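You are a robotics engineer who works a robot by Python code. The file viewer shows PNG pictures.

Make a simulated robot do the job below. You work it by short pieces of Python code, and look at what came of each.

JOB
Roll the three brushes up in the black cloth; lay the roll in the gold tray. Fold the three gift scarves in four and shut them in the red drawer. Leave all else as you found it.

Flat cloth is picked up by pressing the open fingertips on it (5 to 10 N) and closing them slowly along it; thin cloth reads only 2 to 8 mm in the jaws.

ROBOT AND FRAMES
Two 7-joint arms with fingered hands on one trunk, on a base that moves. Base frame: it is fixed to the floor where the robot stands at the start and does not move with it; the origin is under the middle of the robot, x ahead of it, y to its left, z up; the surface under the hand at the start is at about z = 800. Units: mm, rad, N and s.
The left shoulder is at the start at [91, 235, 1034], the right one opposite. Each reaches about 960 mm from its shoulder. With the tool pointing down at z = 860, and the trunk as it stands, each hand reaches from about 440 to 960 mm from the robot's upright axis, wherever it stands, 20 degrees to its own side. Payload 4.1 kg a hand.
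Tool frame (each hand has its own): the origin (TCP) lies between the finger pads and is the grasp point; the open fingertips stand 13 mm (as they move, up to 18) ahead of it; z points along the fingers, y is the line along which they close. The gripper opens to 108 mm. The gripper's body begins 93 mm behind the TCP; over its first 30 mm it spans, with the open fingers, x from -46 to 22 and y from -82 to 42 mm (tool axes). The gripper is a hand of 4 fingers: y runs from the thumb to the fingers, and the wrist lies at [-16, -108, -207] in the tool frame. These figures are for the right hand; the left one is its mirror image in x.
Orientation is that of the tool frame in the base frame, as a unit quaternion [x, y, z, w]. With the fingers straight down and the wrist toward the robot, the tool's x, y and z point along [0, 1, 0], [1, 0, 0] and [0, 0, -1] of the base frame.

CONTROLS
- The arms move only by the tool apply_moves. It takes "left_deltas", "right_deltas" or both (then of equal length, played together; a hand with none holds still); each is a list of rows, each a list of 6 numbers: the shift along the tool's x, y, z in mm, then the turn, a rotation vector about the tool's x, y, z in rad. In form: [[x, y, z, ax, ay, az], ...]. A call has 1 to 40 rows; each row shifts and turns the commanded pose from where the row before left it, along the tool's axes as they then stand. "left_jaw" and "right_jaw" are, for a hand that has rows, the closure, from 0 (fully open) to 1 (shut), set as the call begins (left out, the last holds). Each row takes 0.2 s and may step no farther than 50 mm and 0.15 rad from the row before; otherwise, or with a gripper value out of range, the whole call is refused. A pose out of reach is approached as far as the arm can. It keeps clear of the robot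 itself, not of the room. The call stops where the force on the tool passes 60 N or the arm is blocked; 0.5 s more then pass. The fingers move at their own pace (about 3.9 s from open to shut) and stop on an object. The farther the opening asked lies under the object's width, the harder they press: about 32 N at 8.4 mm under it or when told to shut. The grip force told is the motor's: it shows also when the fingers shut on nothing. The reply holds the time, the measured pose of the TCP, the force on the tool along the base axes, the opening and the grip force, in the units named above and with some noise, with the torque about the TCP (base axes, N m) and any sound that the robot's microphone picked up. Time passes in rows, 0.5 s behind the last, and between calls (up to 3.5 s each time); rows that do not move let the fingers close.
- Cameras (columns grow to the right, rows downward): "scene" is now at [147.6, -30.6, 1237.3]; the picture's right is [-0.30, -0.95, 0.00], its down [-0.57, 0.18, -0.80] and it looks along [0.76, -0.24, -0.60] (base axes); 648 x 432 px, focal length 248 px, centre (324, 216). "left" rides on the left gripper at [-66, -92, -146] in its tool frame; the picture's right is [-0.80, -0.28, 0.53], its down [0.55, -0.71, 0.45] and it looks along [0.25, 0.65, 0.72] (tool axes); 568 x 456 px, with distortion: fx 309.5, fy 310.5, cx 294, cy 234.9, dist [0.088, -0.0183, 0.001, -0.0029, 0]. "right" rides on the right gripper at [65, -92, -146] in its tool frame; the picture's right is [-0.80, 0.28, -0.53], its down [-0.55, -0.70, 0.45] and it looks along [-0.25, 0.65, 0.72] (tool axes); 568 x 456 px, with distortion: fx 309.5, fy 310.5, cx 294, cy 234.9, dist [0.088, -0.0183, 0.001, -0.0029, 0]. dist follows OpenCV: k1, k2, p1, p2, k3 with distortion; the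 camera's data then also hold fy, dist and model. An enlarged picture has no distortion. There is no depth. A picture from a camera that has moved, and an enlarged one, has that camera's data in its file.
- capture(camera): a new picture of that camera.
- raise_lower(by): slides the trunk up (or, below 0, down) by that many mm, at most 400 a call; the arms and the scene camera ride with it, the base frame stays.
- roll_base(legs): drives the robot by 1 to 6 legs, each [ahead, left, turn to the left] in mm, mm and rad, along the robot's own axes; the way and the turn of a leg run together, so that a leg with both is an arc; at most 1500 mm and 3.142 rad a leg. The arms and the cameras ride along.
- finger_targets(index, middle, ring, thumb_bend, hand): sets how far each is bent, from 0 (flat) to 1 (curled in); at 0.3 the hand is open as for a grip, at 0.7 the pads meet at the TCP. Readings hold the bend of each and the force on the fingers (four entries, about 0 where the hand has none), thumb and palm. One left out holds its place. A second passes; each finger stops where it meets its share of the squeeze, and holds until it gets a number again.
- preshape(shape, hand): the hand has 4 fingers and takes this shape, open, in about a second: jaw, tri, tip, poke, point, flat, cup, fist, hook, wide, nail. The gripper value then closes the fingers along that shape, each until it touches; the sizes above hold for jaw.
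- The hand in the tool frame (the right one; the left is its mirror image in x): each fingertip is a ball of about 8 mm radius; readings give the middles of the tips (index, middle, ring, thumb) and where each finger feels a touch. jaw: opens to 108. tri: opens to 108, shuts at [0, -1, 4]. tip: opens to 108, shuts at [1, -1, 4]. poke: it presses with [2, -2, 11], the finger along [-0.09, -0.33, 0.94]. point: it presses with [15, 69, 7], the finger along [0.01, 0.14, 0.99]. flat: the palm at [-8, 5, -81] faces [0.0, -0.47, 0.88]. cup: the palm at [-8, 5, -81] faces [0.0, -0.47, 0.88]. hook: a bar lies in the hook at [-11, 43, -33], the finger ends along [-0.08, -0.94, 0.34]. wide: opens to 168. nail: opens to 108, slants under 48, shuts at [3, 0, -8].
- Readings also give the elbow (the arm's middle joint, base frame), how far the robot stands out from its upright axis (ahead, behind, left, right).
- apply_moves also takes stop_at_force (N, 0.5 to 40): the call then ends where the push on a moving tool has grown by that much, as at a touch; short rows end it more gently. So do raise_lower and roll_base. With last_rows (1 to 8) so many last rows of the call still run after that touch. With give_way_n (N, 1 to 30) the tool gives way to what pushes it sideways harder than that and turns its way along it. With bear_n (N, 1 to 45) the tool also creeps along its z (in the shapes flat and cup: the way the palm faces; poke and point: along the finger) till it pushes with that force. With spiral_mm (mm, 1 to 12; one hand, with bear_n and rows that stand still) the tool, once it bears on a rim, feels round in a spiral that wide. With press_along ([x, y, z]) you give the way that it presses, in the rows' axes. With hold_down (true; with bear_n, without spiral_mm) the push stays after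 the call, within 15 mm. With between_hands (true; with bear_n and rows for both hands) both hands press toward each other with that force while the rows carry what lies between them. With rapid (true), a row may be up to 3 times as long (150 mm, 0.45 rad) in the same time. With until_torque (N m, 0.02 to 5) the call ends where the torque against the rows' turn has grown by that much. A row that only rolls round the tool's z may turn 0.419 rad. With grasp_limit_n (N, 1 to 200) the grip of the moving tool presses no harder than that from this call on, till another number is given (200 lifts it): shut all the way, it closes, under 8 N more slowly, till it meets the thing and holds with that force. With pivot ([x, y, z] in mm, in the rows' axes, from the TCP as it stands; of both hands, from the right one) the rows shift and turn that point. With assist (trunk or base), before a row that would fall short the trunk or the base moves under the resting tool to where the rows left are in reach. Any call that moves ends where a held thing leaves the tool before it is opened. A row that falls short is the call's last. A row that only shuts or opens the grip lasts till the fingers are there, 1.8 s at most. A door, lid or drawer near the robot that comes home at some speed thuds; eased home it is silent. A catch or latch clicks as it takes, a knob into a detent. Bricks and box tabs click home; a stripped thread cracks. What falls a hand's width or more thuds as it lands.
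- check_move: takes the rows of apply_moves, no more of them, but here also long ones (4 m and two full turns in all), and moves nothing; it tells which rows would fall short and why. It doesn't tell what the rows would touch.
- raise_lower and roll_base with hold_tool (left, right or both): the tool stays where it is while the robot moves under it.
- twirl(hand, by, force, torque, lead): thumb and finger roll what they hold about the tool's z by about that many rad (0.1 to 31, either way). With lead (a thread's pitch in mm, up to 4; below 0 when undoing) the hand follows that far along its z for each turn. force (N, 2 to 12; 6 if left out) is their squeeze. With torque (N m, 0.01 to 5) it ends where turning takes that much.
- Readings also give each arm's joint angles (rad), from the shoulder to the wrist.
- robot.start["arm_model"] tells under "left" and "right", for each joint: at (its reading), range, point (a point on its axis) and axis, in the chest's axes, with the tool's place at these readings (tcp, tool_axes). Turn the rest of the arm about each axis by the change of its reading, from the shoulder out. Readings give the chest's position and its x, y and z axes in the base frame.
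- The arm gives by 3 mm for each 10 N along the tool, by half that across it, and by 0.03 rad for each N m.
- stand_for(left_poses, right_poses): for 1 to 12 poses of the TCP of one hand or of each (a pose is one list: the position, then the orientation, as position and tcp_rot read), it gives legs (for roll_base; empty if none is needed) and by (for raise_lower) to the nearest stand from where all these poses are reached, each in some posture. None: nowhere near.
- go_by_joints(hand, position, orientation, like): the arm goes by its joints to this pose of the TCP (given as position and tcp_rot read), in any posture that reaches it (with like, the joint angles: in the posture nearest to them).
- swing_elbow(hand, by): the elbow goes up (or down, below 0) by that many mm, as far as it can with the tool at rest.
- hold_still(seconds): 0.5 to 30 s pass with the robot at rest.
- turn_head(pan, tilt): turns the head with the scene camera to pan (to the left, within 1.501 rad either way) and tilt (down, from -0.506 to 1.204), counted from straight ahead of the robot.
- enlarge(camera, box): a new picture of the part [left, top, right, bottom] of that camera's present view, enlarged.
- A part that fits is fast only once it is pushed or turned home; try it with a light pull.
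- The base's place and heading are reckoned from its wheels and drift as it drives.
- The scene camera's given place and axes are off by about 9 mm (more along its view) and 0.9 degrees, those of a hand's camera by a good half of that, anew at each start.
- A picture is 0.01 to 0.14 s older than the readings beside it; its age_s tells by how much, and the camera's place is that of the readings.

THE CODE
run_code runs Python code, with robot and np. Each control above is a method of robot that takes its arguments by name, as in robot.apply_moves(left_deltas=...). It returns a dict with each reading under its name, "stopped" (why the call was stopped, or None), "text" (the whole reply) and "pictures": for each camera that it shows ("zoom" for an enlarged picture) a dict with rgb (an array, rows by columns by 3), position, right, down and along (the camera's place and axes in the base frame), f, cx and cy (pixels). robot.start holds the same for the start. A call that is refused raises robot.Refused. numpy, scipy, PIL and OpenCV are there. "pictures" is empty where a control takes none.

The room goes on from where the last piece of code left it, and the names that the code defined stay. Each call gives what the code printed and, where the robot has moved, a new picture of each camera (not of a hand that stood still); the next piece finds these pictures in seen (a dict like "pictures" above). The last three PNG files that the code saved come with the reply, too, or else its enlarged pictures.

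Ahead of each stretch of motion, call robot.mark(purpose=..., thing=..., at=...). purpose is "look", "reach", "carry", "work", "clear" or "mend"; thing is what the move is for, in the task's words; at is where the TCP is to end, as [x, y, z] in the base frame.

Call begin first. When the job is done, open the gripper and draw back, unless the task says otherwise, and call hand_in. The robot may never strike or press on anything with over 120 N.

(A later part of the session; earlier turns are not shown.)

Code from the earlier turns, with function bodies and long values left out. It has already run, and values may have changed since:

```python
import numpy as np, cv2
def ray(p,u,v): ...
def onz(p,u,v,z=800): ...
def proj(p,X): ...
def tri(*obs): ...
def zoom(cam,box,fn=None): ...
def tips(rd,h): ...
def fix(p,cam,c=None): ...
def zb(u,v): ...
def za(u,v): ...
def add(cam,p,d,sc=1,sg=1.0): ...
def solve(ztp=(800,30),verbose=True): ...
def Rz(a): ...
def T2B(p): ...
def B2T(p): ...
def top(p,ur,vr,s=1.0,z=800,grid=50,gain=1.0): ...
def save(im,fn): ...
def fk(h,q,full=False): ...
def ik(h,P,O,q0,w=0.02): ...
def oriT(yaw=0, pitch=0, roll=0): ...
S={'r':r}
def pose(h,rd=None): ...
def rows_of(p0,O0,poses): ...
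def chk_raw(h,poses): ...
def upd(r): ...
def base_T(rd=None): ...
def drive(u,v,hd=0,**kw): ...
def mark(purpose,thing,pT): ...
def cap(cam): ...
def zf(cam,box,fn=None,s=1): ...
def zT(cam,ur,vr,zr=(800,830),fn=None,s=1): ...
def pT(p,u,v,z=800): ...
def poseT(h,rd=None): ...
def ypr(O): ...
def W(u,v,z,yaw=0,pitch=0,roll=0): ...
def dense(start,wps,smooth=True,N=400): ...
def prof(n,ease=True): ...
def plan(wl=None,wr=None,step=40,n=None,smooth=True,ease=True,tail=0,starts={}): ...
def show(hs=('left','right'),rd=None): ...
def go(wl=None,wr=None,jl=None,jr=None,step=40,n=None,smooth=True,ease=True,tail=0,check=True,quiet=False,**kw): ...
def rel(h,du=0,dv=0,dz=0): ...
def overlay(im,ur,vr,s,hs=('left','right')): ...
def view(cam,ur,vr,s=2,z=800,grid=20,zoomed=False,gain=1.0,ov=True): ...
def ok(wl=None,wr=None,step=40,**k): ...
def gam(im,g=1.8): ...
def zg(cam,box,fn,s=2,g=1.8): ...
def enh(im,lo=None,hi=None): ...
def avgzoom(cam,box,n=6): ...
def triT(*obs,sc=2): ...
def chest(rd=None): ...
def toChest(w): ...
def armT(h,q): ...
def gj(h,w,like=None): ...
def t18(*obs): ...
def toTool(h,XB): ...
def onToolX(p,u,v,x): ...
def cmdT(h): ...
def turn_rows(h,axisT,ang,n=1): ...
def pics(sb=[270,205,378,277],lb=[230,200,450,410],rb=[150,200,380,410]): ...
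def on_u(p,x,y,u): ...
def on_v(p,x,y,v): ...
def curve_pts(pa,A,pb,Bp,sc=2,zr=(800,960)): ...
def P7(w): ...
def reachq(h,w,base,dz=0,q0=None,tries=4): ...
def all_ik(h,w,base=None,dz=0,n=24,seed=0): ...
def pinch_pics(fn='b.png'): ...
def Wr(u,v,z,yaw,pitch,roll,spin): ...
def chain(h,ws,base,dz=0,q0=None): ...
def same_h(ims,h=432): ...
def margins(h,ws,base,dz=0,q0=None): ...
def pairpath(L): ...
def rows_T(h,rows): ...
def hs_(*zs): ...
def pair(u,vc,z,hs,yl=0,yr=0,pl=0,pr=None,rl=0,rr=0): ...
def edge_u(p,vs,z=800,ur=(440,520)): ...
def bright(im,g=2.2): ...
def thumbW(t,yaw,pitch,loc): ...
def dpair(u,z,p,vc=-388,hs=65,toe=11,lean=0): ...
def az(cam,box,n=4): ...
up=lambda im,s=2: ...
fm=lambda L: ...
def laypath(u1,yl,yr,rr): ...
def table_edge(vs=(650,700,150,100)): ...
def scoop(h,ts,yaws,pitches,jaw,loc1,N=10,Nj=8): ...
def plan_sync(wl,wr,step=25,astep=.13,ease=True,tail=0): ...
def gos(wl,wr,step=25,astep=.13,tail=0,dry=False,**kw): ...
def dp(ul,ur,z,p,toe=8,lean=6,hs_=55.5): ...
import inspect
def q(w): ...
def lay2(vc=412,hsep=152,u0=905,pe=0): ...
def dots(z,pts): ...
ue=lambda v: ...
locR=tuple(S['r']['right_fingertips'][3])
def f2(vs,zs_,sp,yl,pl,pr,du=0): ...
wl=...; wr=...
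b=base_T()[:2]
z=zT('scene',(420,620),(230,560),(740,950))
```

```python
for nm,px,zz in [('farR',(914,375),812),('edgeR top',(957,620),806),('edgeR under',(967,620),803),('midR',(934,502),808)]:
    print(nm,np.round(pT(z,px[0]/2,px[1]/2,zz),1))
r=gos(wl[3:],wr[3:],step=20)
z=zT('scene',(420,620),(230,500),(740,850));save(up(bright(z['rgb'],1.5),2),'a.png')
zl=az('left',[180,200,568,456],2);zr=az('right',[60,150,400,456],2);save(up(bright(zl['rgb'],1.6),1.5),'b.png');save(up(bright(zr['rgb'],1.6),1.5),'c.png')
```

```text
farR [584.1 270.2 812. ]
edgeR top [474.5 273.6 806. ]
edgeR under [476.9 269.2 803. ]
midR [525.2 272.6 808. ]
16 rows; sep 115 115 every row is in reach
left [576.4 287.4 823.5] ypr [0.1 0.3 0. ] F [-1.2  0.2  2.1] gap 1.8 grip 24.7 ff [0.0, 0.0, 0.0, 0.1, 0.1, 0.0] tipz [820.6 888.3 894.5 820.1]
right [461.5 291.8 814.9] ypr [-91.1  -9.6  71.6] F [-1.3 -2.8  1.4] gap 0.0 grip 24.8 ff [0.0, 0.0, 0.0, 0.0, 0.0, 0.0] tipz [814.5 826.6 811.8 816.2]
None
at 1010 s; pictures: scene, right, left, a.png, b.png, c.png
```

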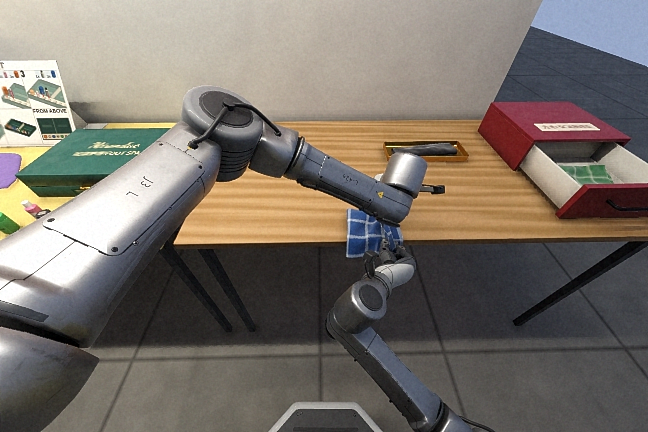

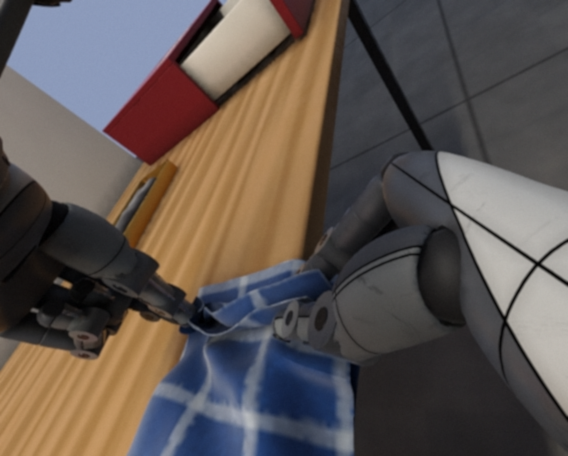

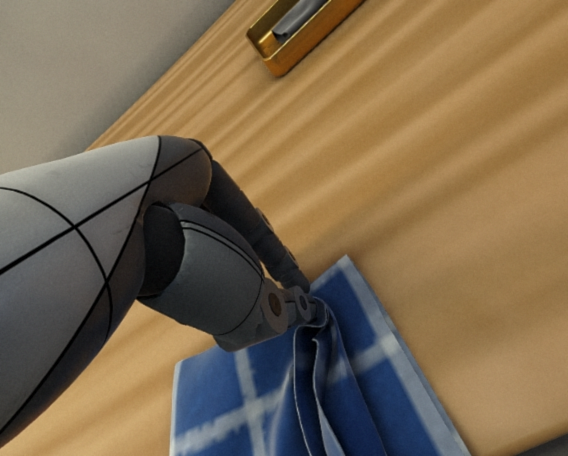

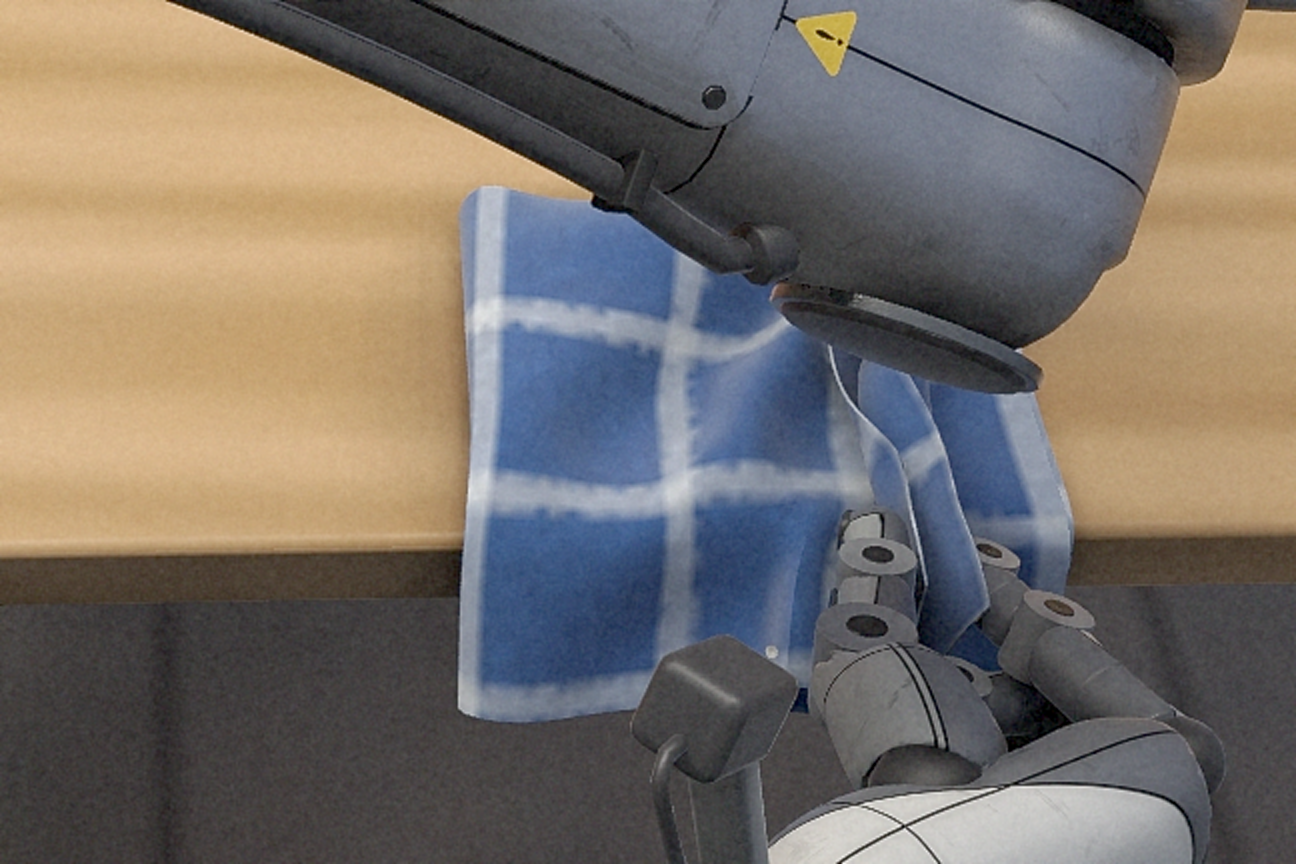

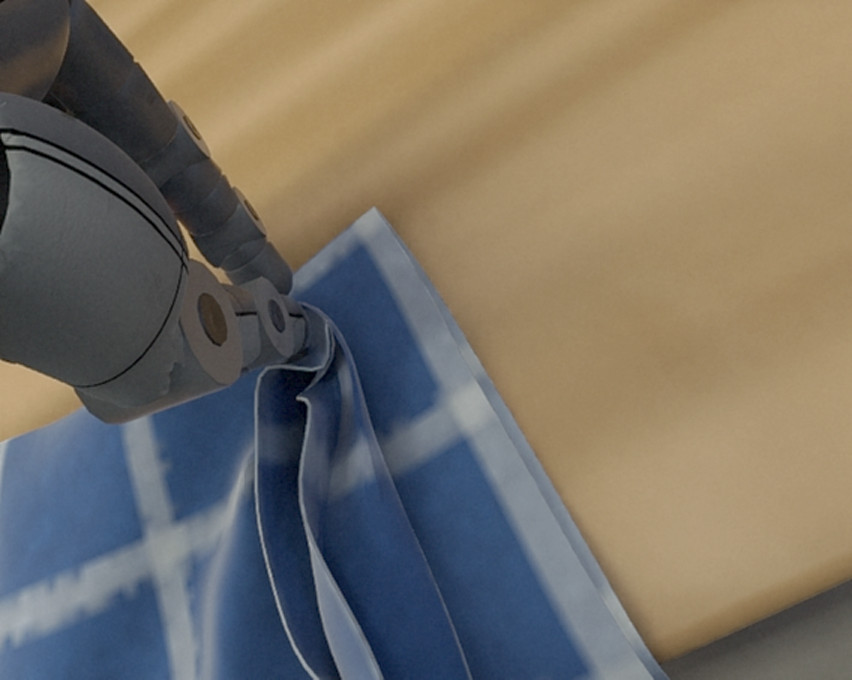

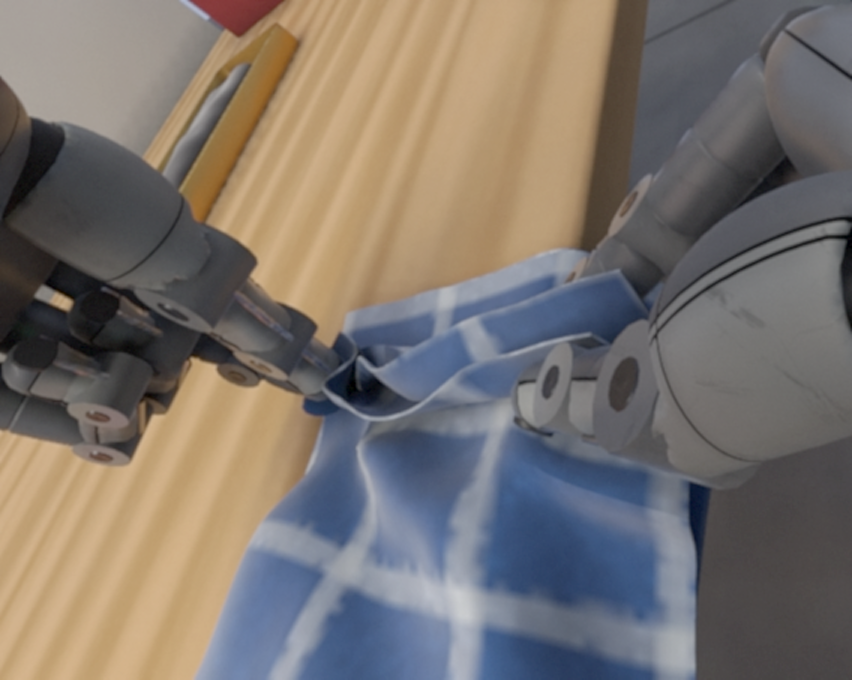

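```python
print(S['r']['right_joint angles'],S['r']["right joints allow a turn about the tool's z of"],S['r']['left_joint angles'])
b=base_T()[:2]
for yaw,pit,sp in [(2,72,115),(2,72,130),(2,60,130),(2,85,130),(-15,72,130),(15,72,130),(2,50,140)]:
    w=Wr(461,290,820,yaw,pit,0,sp);print(yaw,pit,sp,ok(wr=[w],step=20));chain('right',[w],b)
for pit,ro in [(-20,0),(0,20),(-20,20),(-10,30)]:
    w=W(576,288,824,0,pit,ro);print(pit,ro,ok(wl=[w],step=20))
zl=az('left',[270,270,420,456],4);save(up(bright(zl['rgb'],1.7),2),'a.png')
zr=az('right',[160,240,350,360],4);save(up(bright(zr['rgb'],1.7),2),'b.png')
```

```text
[0.031, 0.122, -0.757, 1.932, -1.086, -1.564, 2.766] [0.698, -6.283] [1.635, 0.187, -1.792, 1.491, 0.93, -1.173, 1.92]
2 72 115 (True, 'every row is in reach')
   r [461. 290. 820.] e=0.0 m=0.18(j7) [ 0.02  0.03 -0.68  1.99 -0.98 -1.59  2.83] elb [ 25. 226. 758.]
2 72 130 (True, 'every row is in reach')
   r [461. 290. 820.] e=0.0 m=0.11(j7) [ 0.02 -0.07 -0.6   2.04 -0.87 -1.61  2.89] elb [ 23. 259. 760.]
2 60 130 (True, 'every row is in reach')
   r [461. 290. 820.] e=0.0 m=0.18(j6) [ 0.11 -0.14 -0.52  2.04 -0.81 -1.83  2.69] elb [ 59. 289. 769.]
2 85 130 (True, 'every row is in reach')
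   r [461. 290. 820.] e=0.0 m=0.02(j7) [-0.19 -0.22 -0.49  1.97 -1.1  -1.13  2.98] elb [-46. 317. 771.]
-15 72 130 (False, "right hand would fall short: row 11 (row 11: the arm would meet the robot's body; short by 0.0 mm and 0.052 rad; another posture of the arm reaches the last pose; with assist the robot looks for a pla")
   r [461. 290. 820.] e=0.0 m=0.02(j7) [ 0.   -0.38 -0.43  1.84 -1.19 -1.55  2.98] elb [ 21. 369. 789.]
15 72 130 (True, 'every row is in reach')
   r [461. 290. 820.] e=0.0 m=0.23(j7) [-0.01  0.06 -0.61  2.16 -0.67 -1.53  2.77] elb [ 12. 210. 757.]
2 50 140 (False, 'right hand would fall short: row 8, 9, 10, 11, 12 (row 8: the arm would meet the other arm; short by 0.0 mm and 0.052 rad; the last pose is in reach with the trunk moved by 100.0 mm; with assist the r')
   r [461. 290. 820.] e=0.0 m=0.02(j6) [ 0.22 -0.3  -0.33  2.   -0.79 -1.99  2.59] elb [ 93. 345. 792.]
-20 0 (True, 'every row is in reach')
0 20 (True, 'every row is in reach')
-20 20 (True, 'every row is in reach')
-10 30 (True, 'every row is in reach')
at 1010 s; pictures: scene, a.png, b.png
```

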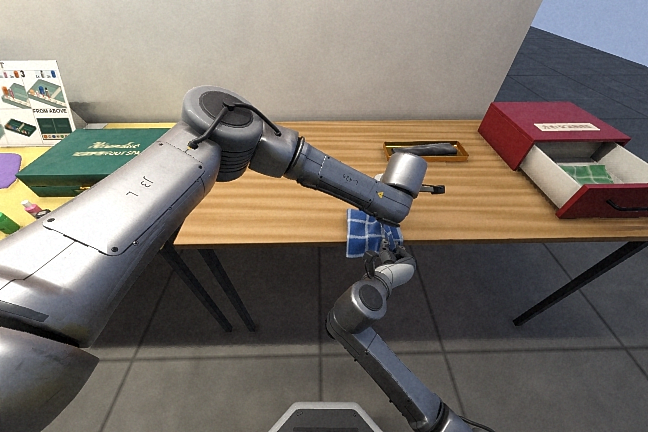

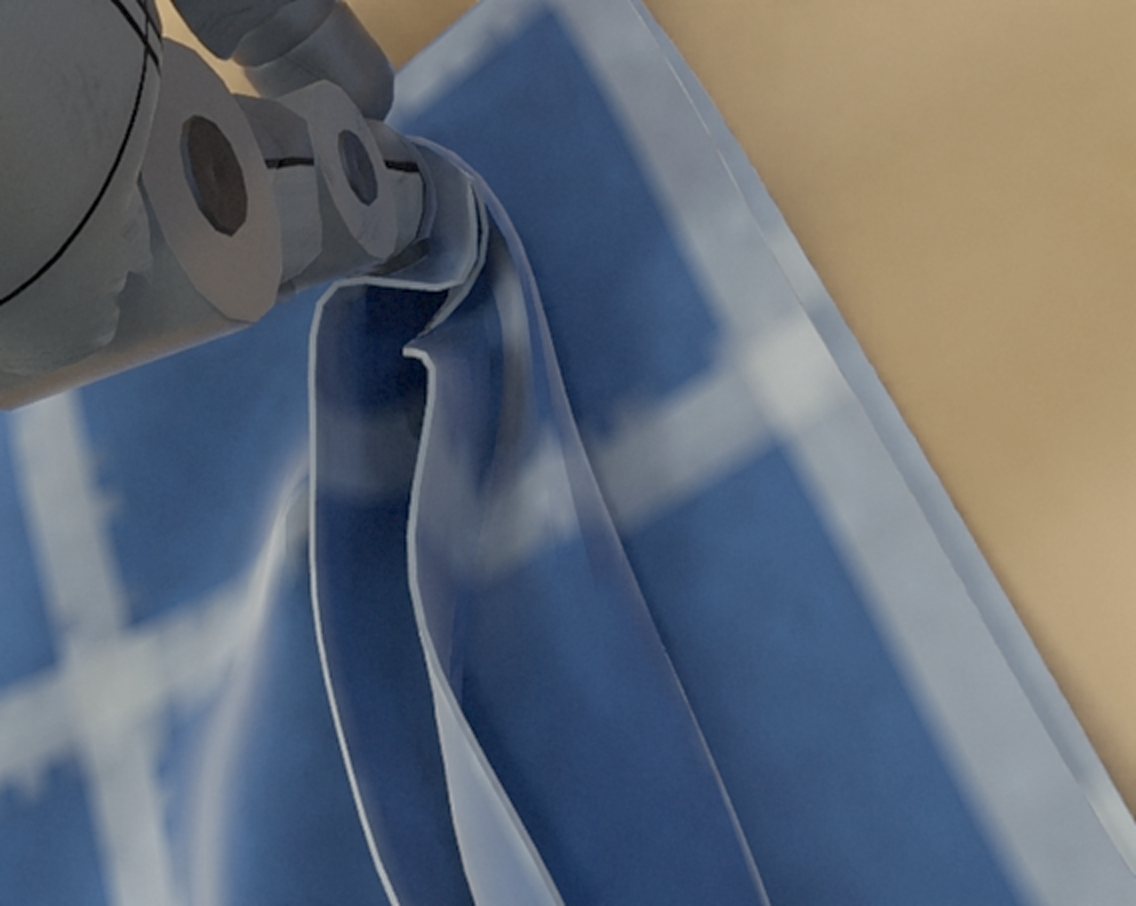

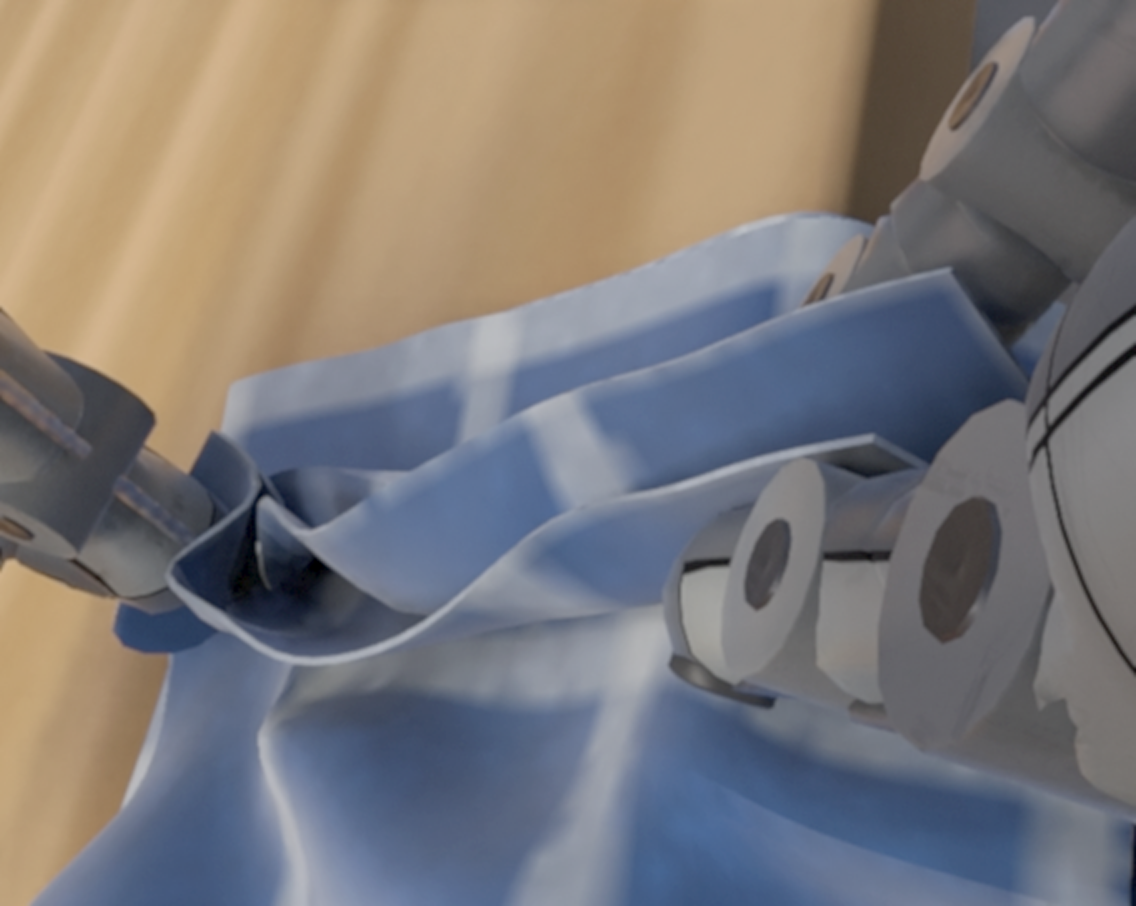

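```python
wl=[W(581,286,826,22,-15,15)];wr=[Wr(461,289,818,12,74,0,132)]
if gos(wl,wr,step=12,astep=.1,dry=True):
    r=gos(wl,wr,step=12,astep=.1)
z=zT('scene',(420,620),(230,500),(740,850));save(up(bright(z['rgb'],1.5),1.5),'a.png')
zl=az('left',[200,230,450,456],2);zr=az('right',[120,200,380,420],2);save(up(bright(zl['rgb'],1.6),1.5),'b.png');save(up(bright(zr['rgb'],1.6),1.5),'c.png')
```

```text
9 rows; sep 116 120 every row is in reach
9 rows; sep 116 120 every row is in reach
left [582.1 287.3 826.2] ypr [ 22.2 -15.1  15.1] F [ 0.4 -2.   0. ] gap 0.4 grip 25.2 ff [0.1, 0.0, 0.0, 0.1, 0.0, 0.1] tipz [823.5 889.5 900.3 825.2]
right [460.6 290.  817.9] ypr [-92.2 -40.1  68.8] F [-0.9 -1.7  0.7] gap 0.0 grip 25.3 ff [0.0, 0.0, 0.0, 0.0, 0.0, 0.0] tipz [815.5 830.6 820.8 824.5]
None
at 1013 s; pictures: scene, right, left, a.png, b.png, c.png
```

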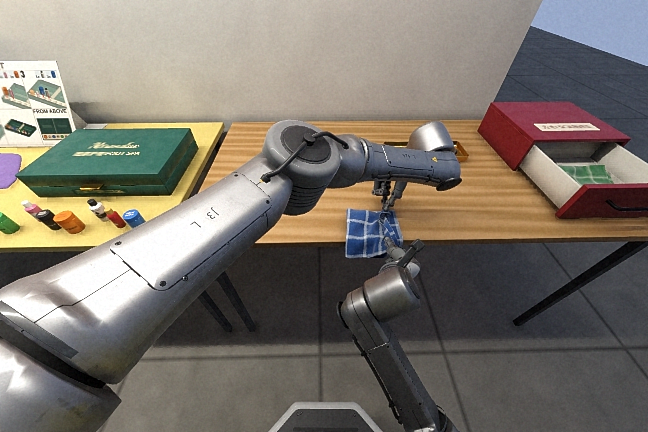

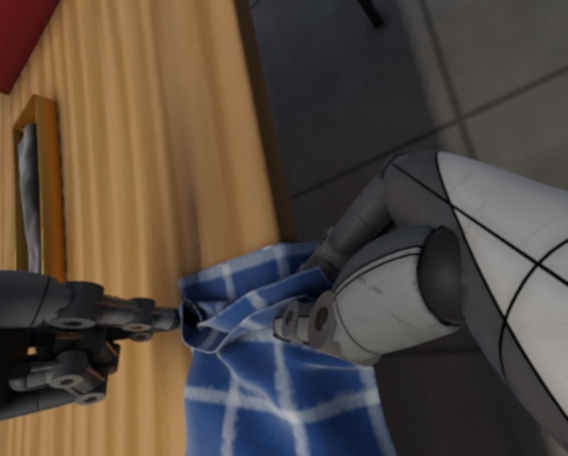

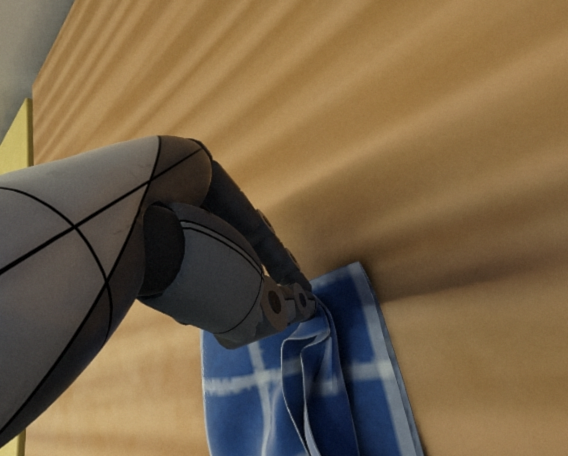

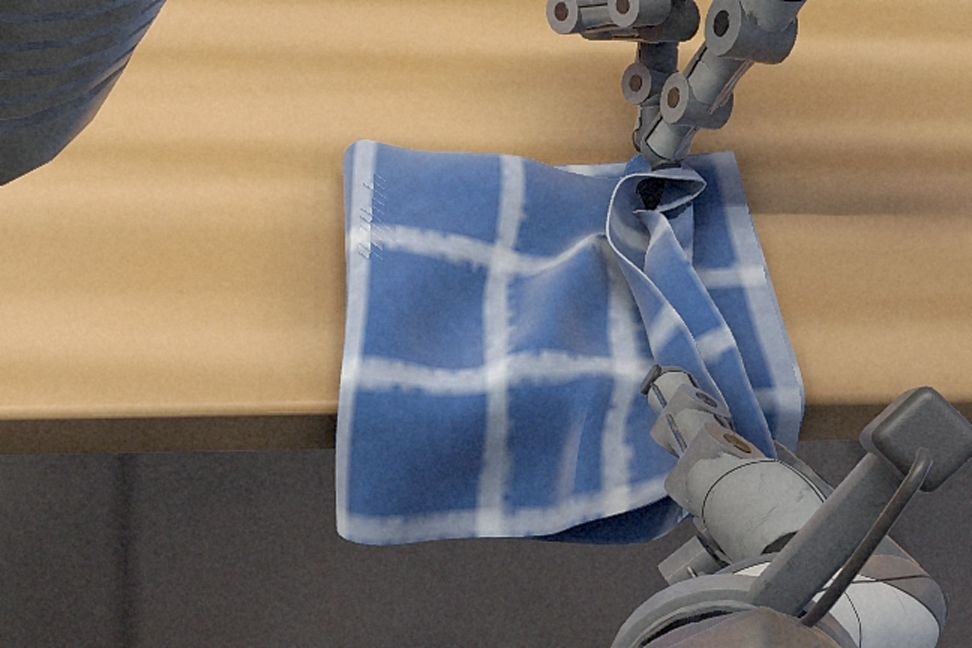

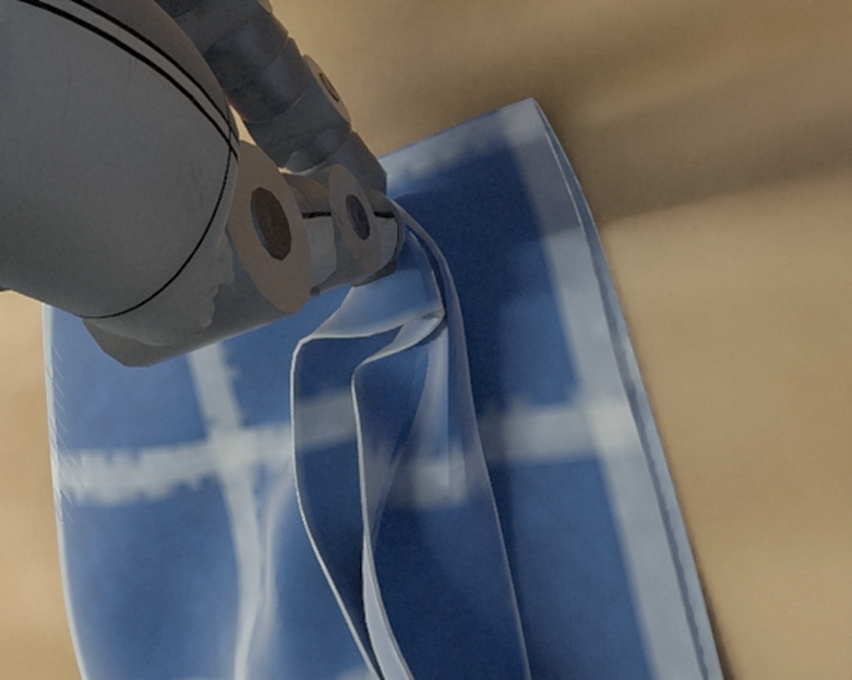

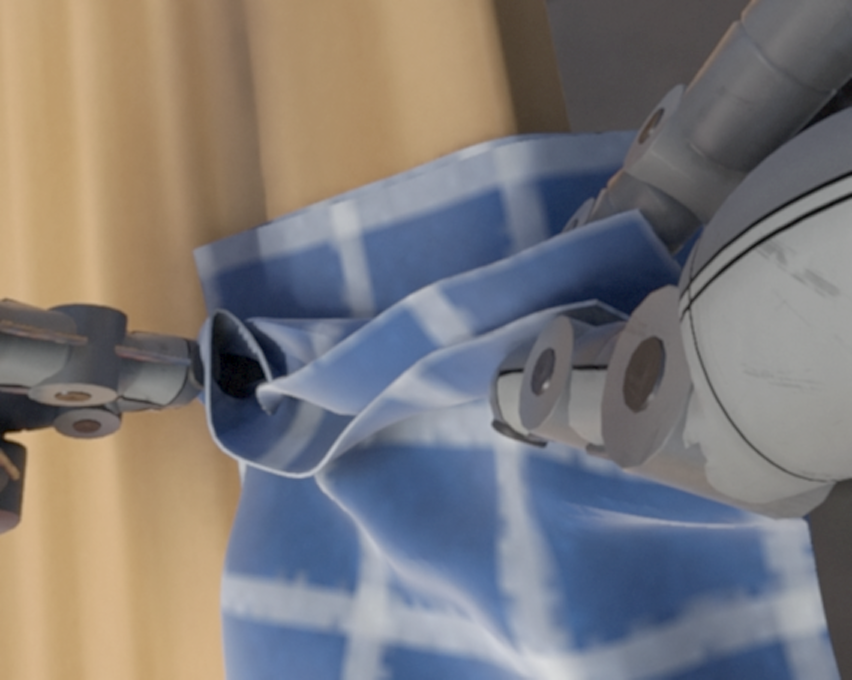

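```python
E=ue(292)
w1=[Wr(458,284,817,12,74,0,132),Wr(446,270,814,12,75,0,128)]
w2=[Wr(415,262,812,12,82,0,105),Wr(388,272,795,12,100,0,55),thumbW((E-78,290,735),12,120,locR)]
chain('right',w1+w2,base_T()[:2]);print(ok(wr=w1+w2,step=25))
if ok(wr=w1+w2,step=25)[0]:
    mark('clear','blue scarf, near corner',(446,270,814))
    r=go(wr=w1,jr=.72,n=5)
    mark('reach','blue scarf, four layers at the right corner',w2[-1][0])
    r=go(wr=w2,jr=.49,step=32)
z=zT('scene',(400,620),(230,500),(740,850));save(up(bright(z['rgb'],1.5),2),'a.png')
zl=az('left',[200,230,500,456],2);zr=az('right',[100,260,400,456],3);save(up(bright(zl['rgb'],1.6),1.5),'b.png');save(up(bright(zr['rgb'],2.2),2),'c.png')
```

```text
r [458. 284. 817.] e=0.0 m=0.16(j7) [-0.04  0.04 -0.6   2.15 -0.71 -1.5   2.84] elb [  2. 217. 757.]
   r [446. 270. 814.] e=0.0 m=0.16(j7) [-0.09  0.1  -0.62  2.17 -0.75 -1.44  2.84] elb [-17. 195. 758.]
   r [415. 262. 812.] e=0.0 m=0.03(j7) [-0.21  0.26 -0.71  2.06 -1.14 -1.21  2.97] elb [-68. 139. 769.]
   r [388. 272. 795.] e=31.2 m=0.02(j7) [ 0.21  0.61 -1.3   1.67 -1.57 -1.81  2.98] elb [ 83.  25. 820.]
   r [379. 289. 764.] e=0.0 m=0.02(j6) [ 0.28  0.49 -1.11  1.   -2.27 -1.99  2.77] elb [116.  68. 808.]
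(False, 'right hand would fall short: row 11, 12, 13, 14, 15, 16, 17, 18, 19, 20, 21, 22, 23, 24, 25, 26, 27, 28 (row 11: joint 7 at its end (1 is at the shoulder); short by 2.0 mm and 0.07 rad; another postur')
at 1013 s; pictures: scene, a.png, b.png, c.png
```

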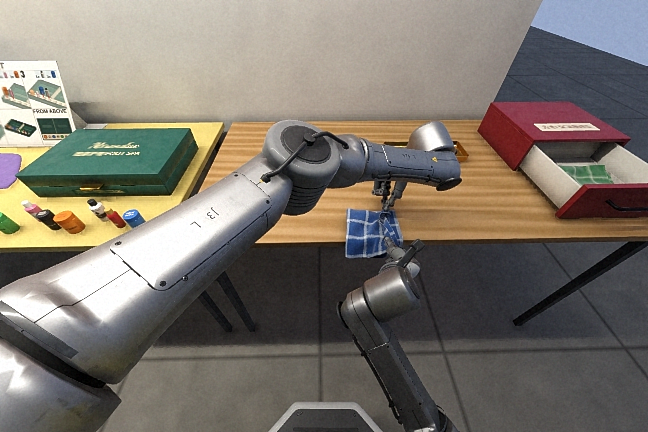

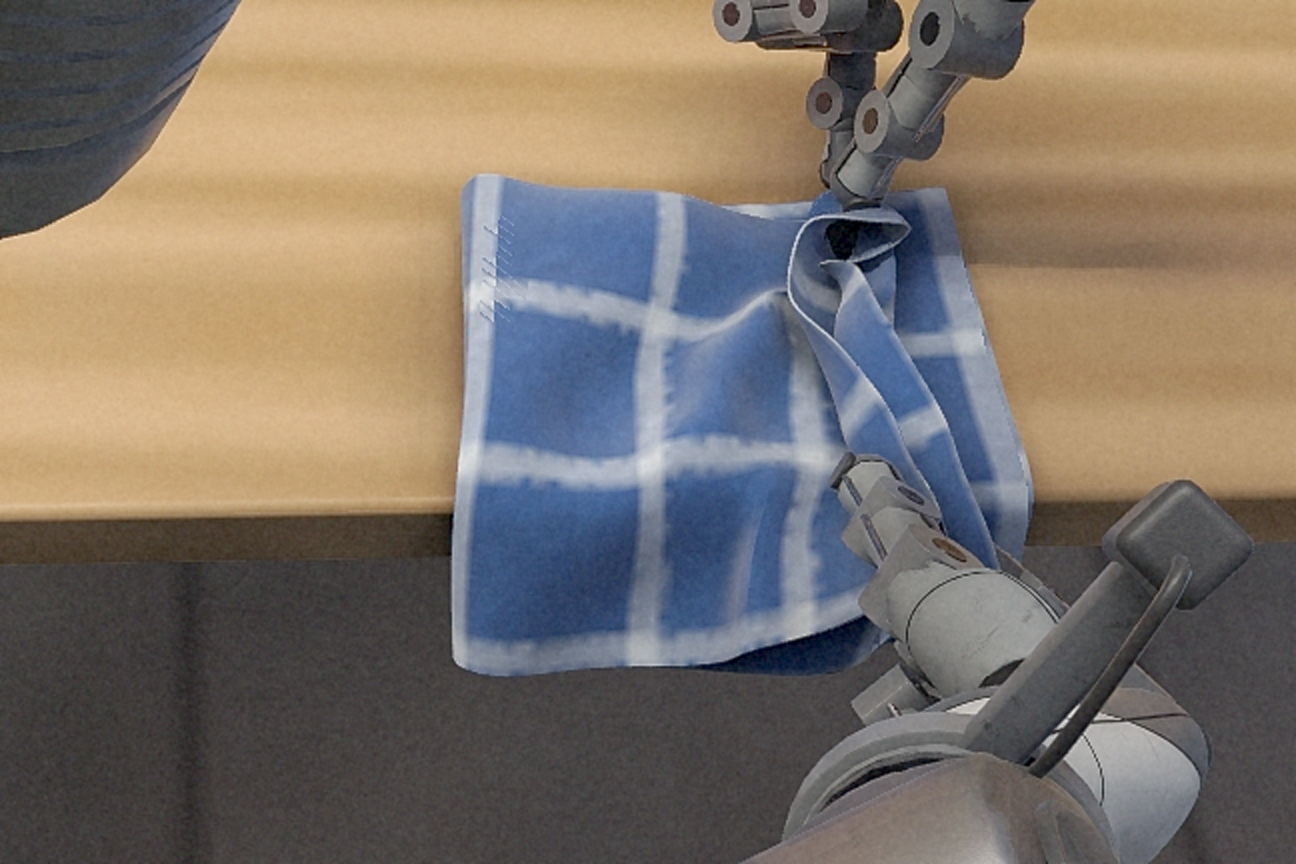

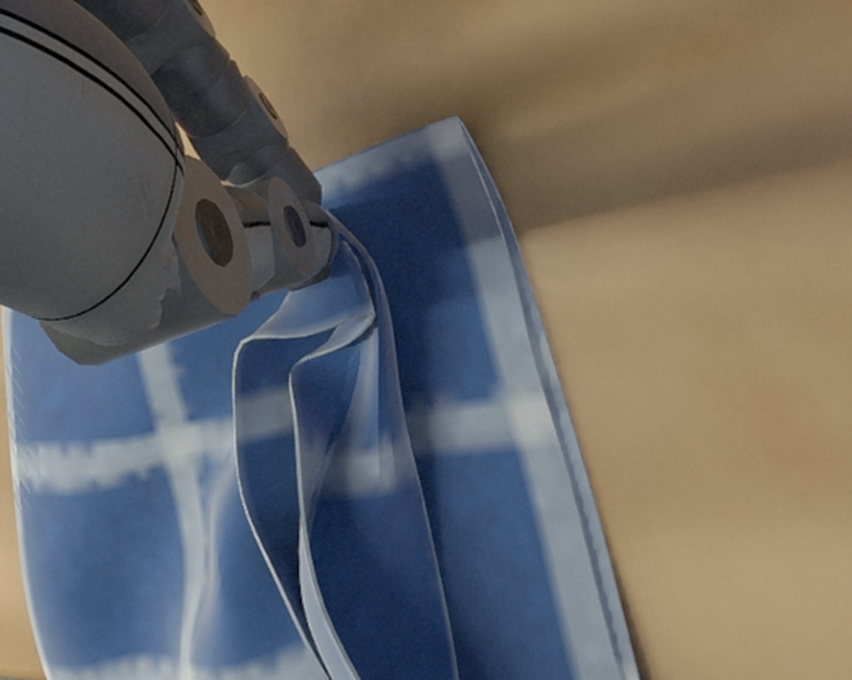

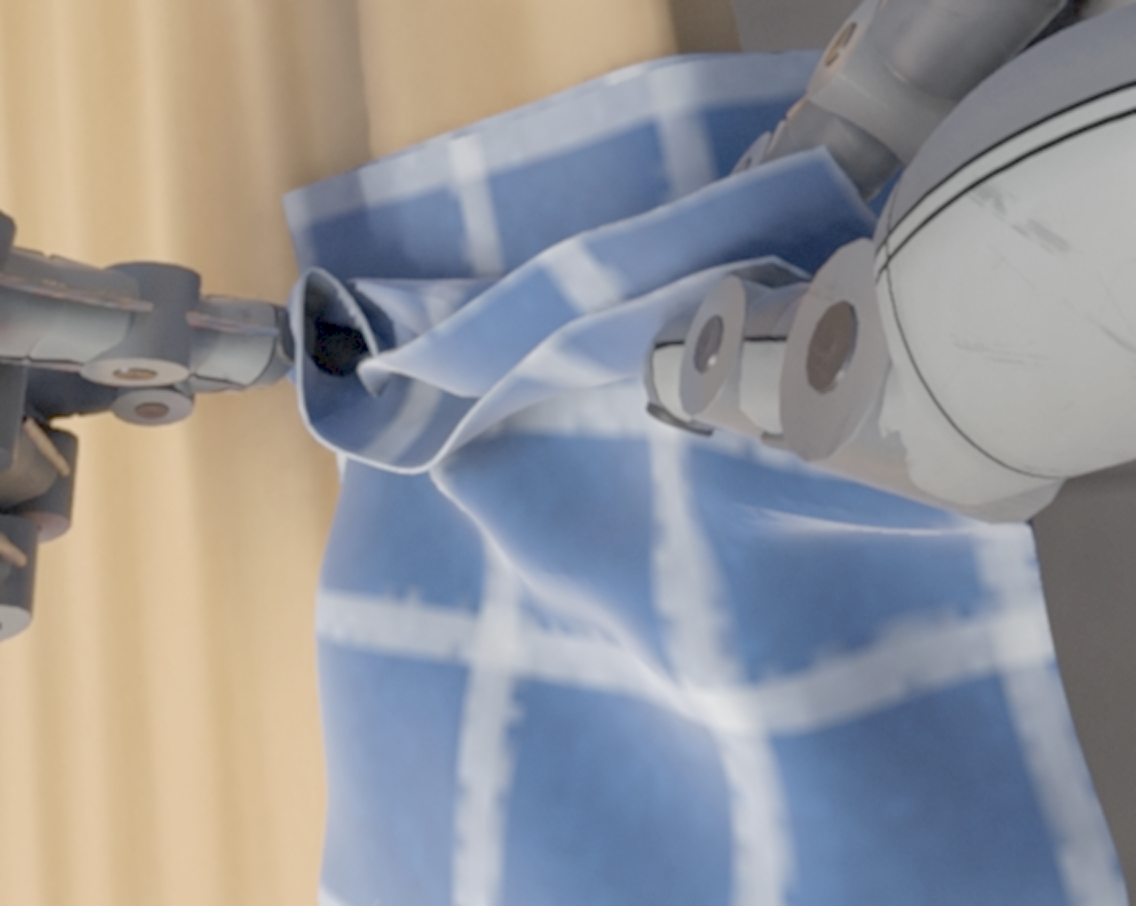

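```python
for nm,px,zz in [('fold near',(453,520),808),('fold far',(462,195),812),('mid stripe',(466,465),816),('s2',(652,462),814),('s1',(806,457),812),('right edge',(1030,490),805),('right far',(945,188),810)]:
    print(nm,np.round(pT(z,px[0]/2,px[1]/2,zz),1))
print('X s2',triT((z,652,462),(zr,742,712)))
print('X s2 far',triT((z,658,318),(zr,500,632)))
print('2nd layer edge at stripe',triT((z,940,410),(zr,565,243)))
print('top layer edge at stripe',triT((z,870,385),(zr,555,335)))
print('lower edge at stripe',triT((z,985,335),(zr,460,135)),triT((z,945,188),(zr,283,195)))
print('stub',triT((z,908,228),(zr,315,268)))
print(np.round(B2T(tips(S['r'],'right')),1)[[0,3]],np.round(B2T(tips(S['r'],'left')),1)[[0,3]])
```

```text
fold near [464.6 406.1 808. ]
fold far [581.2 397.6 812. ]
mid stripe [476.8 402.5 816. ]
s2 [479.7 352.5 814. ]
s1 [483.3 310.6 812. ]
right edge [478. 250. 805.]
right far [587.1 253.5 810. ]
X s2 (array([477.8, 352.8, 813.6]), [1.8, 1.8])
X s2 far (array([534.7, 344.7, 808.8]), [0.9, 0.9])
2nd layer edge at stripe (array([481.6, 279.7, 832.2]), [1.3, 1.3])
top layer edge at stripe (array([498.8, 293.2, 821. ]), [1.9, 1.9])
lower edge at stripe (array([530.3, 253. , 807.3]), [1.0, 1.0]) (array([584.6, 255.2, 811.8]), [0.9, 0.9])
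stub (array([554.8, 273.9, 825.7]), [0.8, 0.8])
[[466.  286.9 815.5]
 [465.7 298.8 824.5]] [[582.7 285.5 823.5]
 [574.6 283.1 825.2]]
at 1013 s; pictures: none, as the robot has not moved
```

```python
mark('work','blue scarf, line up the edges',(461,273,821))
wl=[W(583,274,828,22,-15,15)];wr=[Wr(461,273,821,12,74,0,132)]
if gos(wl,wr,step=6,dry=True):
    r=gos(wl,wr,step=6)
z=zT('scene',(400,620),(210,480),(740,850));save(up(bright(z['rgb'],1.5),2),'a.png')
zl=az('left',[200,230,500,456],2);zr=az('right',[100,200,400,456],3);save(up(bright(zl['rgb'],1.6),1.5),'b.png');save(up(bright(zr['rgb'],1.6),2),'c.png')
```

```text
3 rows; sep 122 122 left hand would fall short: row 2 (row 2: the arm would meet the robot's body; short by 5.0 mm and 0.0 rad; the last pose is in reach with the trunk moved by -100.0 mm; with assist the robot looks for a place from which
at 1013 s; pictures: scene, a.png, b.png, c.png
```

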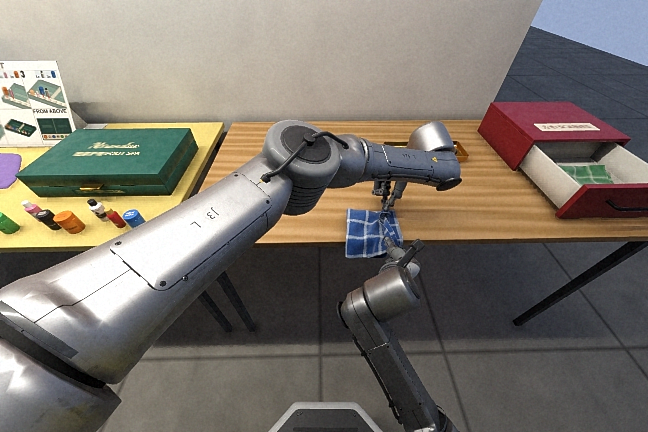

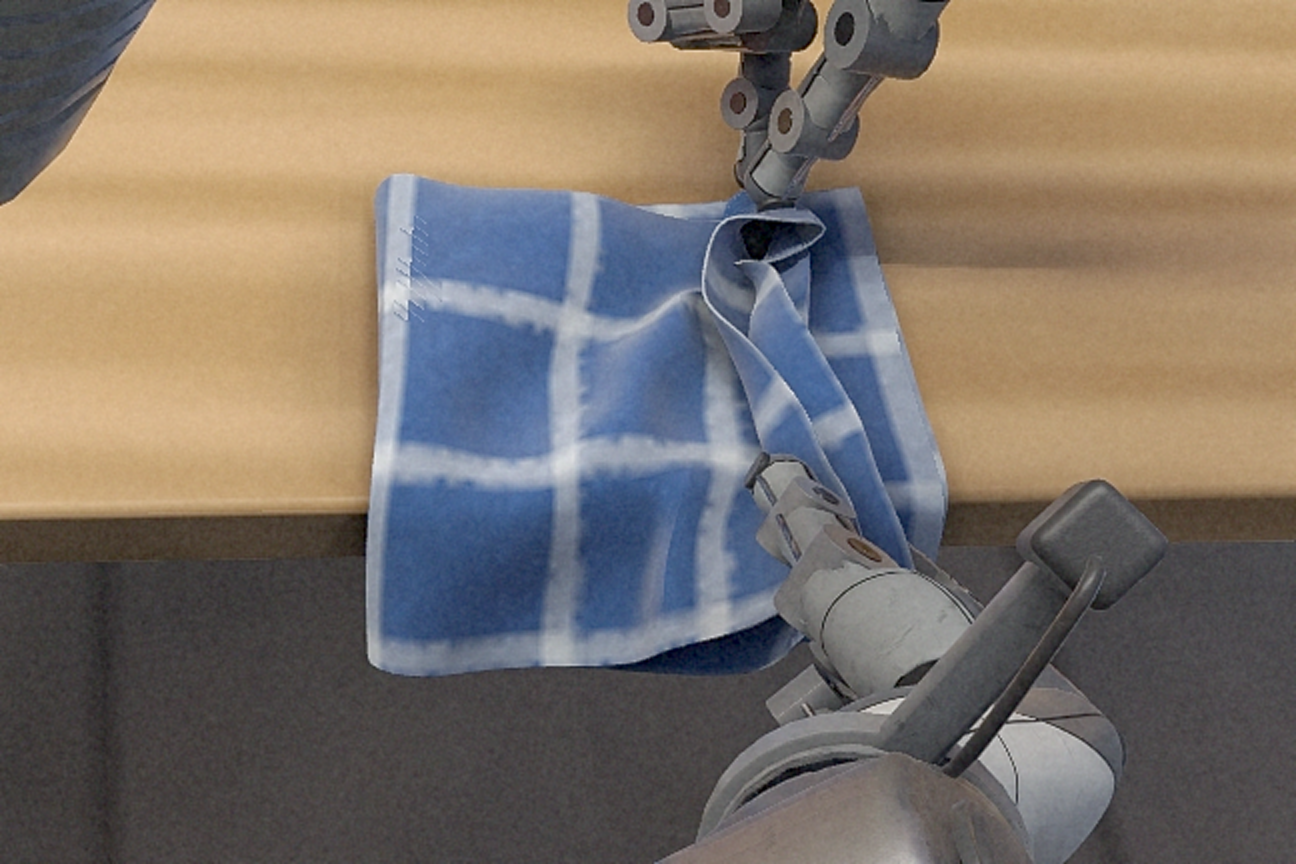

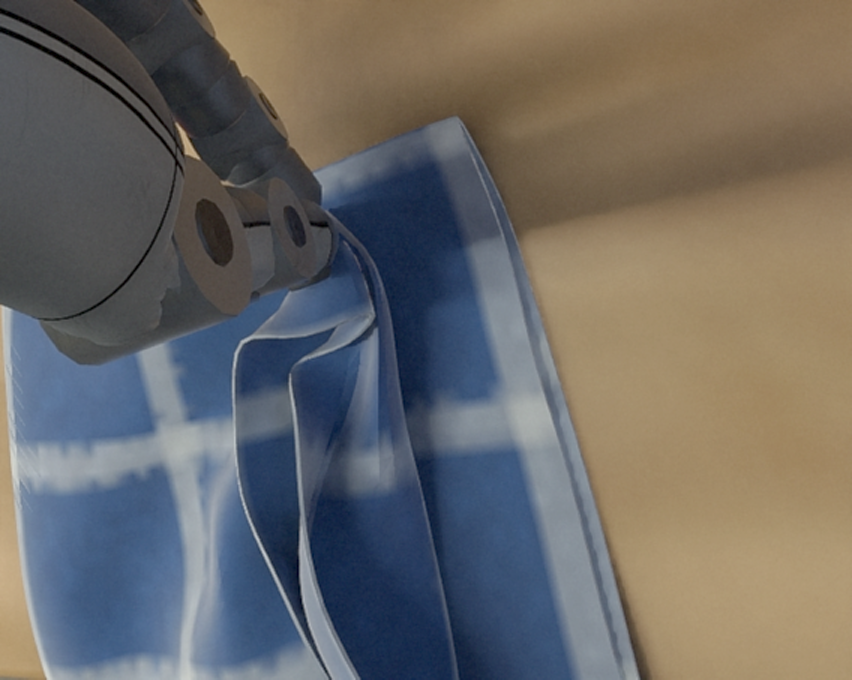

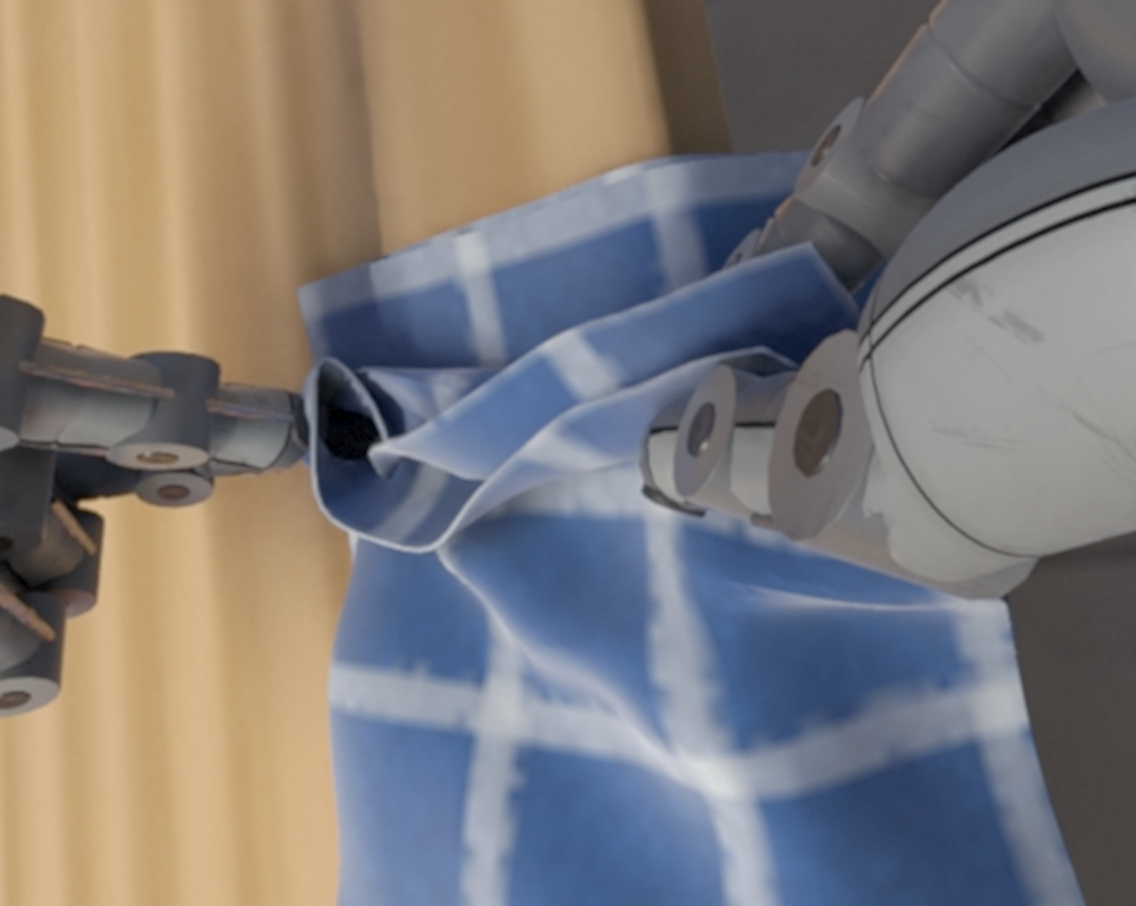

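```python
wr=[Wr(461,273,821,12,74,0,132)]
for o in [(12,-15,8),(8,-12,4),(0,-10,0)]:
    wl=[W(583,273,828,*o)]
    if gos(wl,wr,step=6,astep=.06,dry=True):
        r=gos(wl,wr,step=6,astep=.06);break
z=zT('scene',(400,620),(210,480),(740,850));save(up(bright(z['rgb'],1.5),2),'a.png')
zl=az('left',[200,230,500,456],2);zr=az('right',[100,200,400,456],3);save(up(bright(zl['rgb'],1.6),1.5),'b.png');save(up(bright(zr['rgb'],1.6),2),'c.png')
```

```text
6 rows; sep 122 122 every row is in reach
6 rows; sep 122 122 every row is in reach
STOPPED: stopped in row 5 (left hand): the held thing left the tool; the commanded pose is now the measured one
left [582.7 276.1 827. ] ypr [ 14.9 -15.4   9.8] F [ 0.7 -1.5  0.7] gap 0.4 grip 19.5 ff [0.0, 0.0, 0.0, 0.0, 0.0, 0.1] tipz [824.4 890.7 900.  826.2]
right [461.2 277.3 820.2] ypr [-92.1 -40.2  68.8] F [-1.9 -3.   0.4] gap 0.0 grip 25.1 ff [0.1, 0.0, 0.1, 0.0, 0.0, 0.0] tipz [817.8 832.8 823.1 826.8]
stopped in row 5 (left hand): the held thing left the tool; the commanded pose is now the measured one
at 1015 s; pictures: scene, right, left, a.png, b.png, c.png
```

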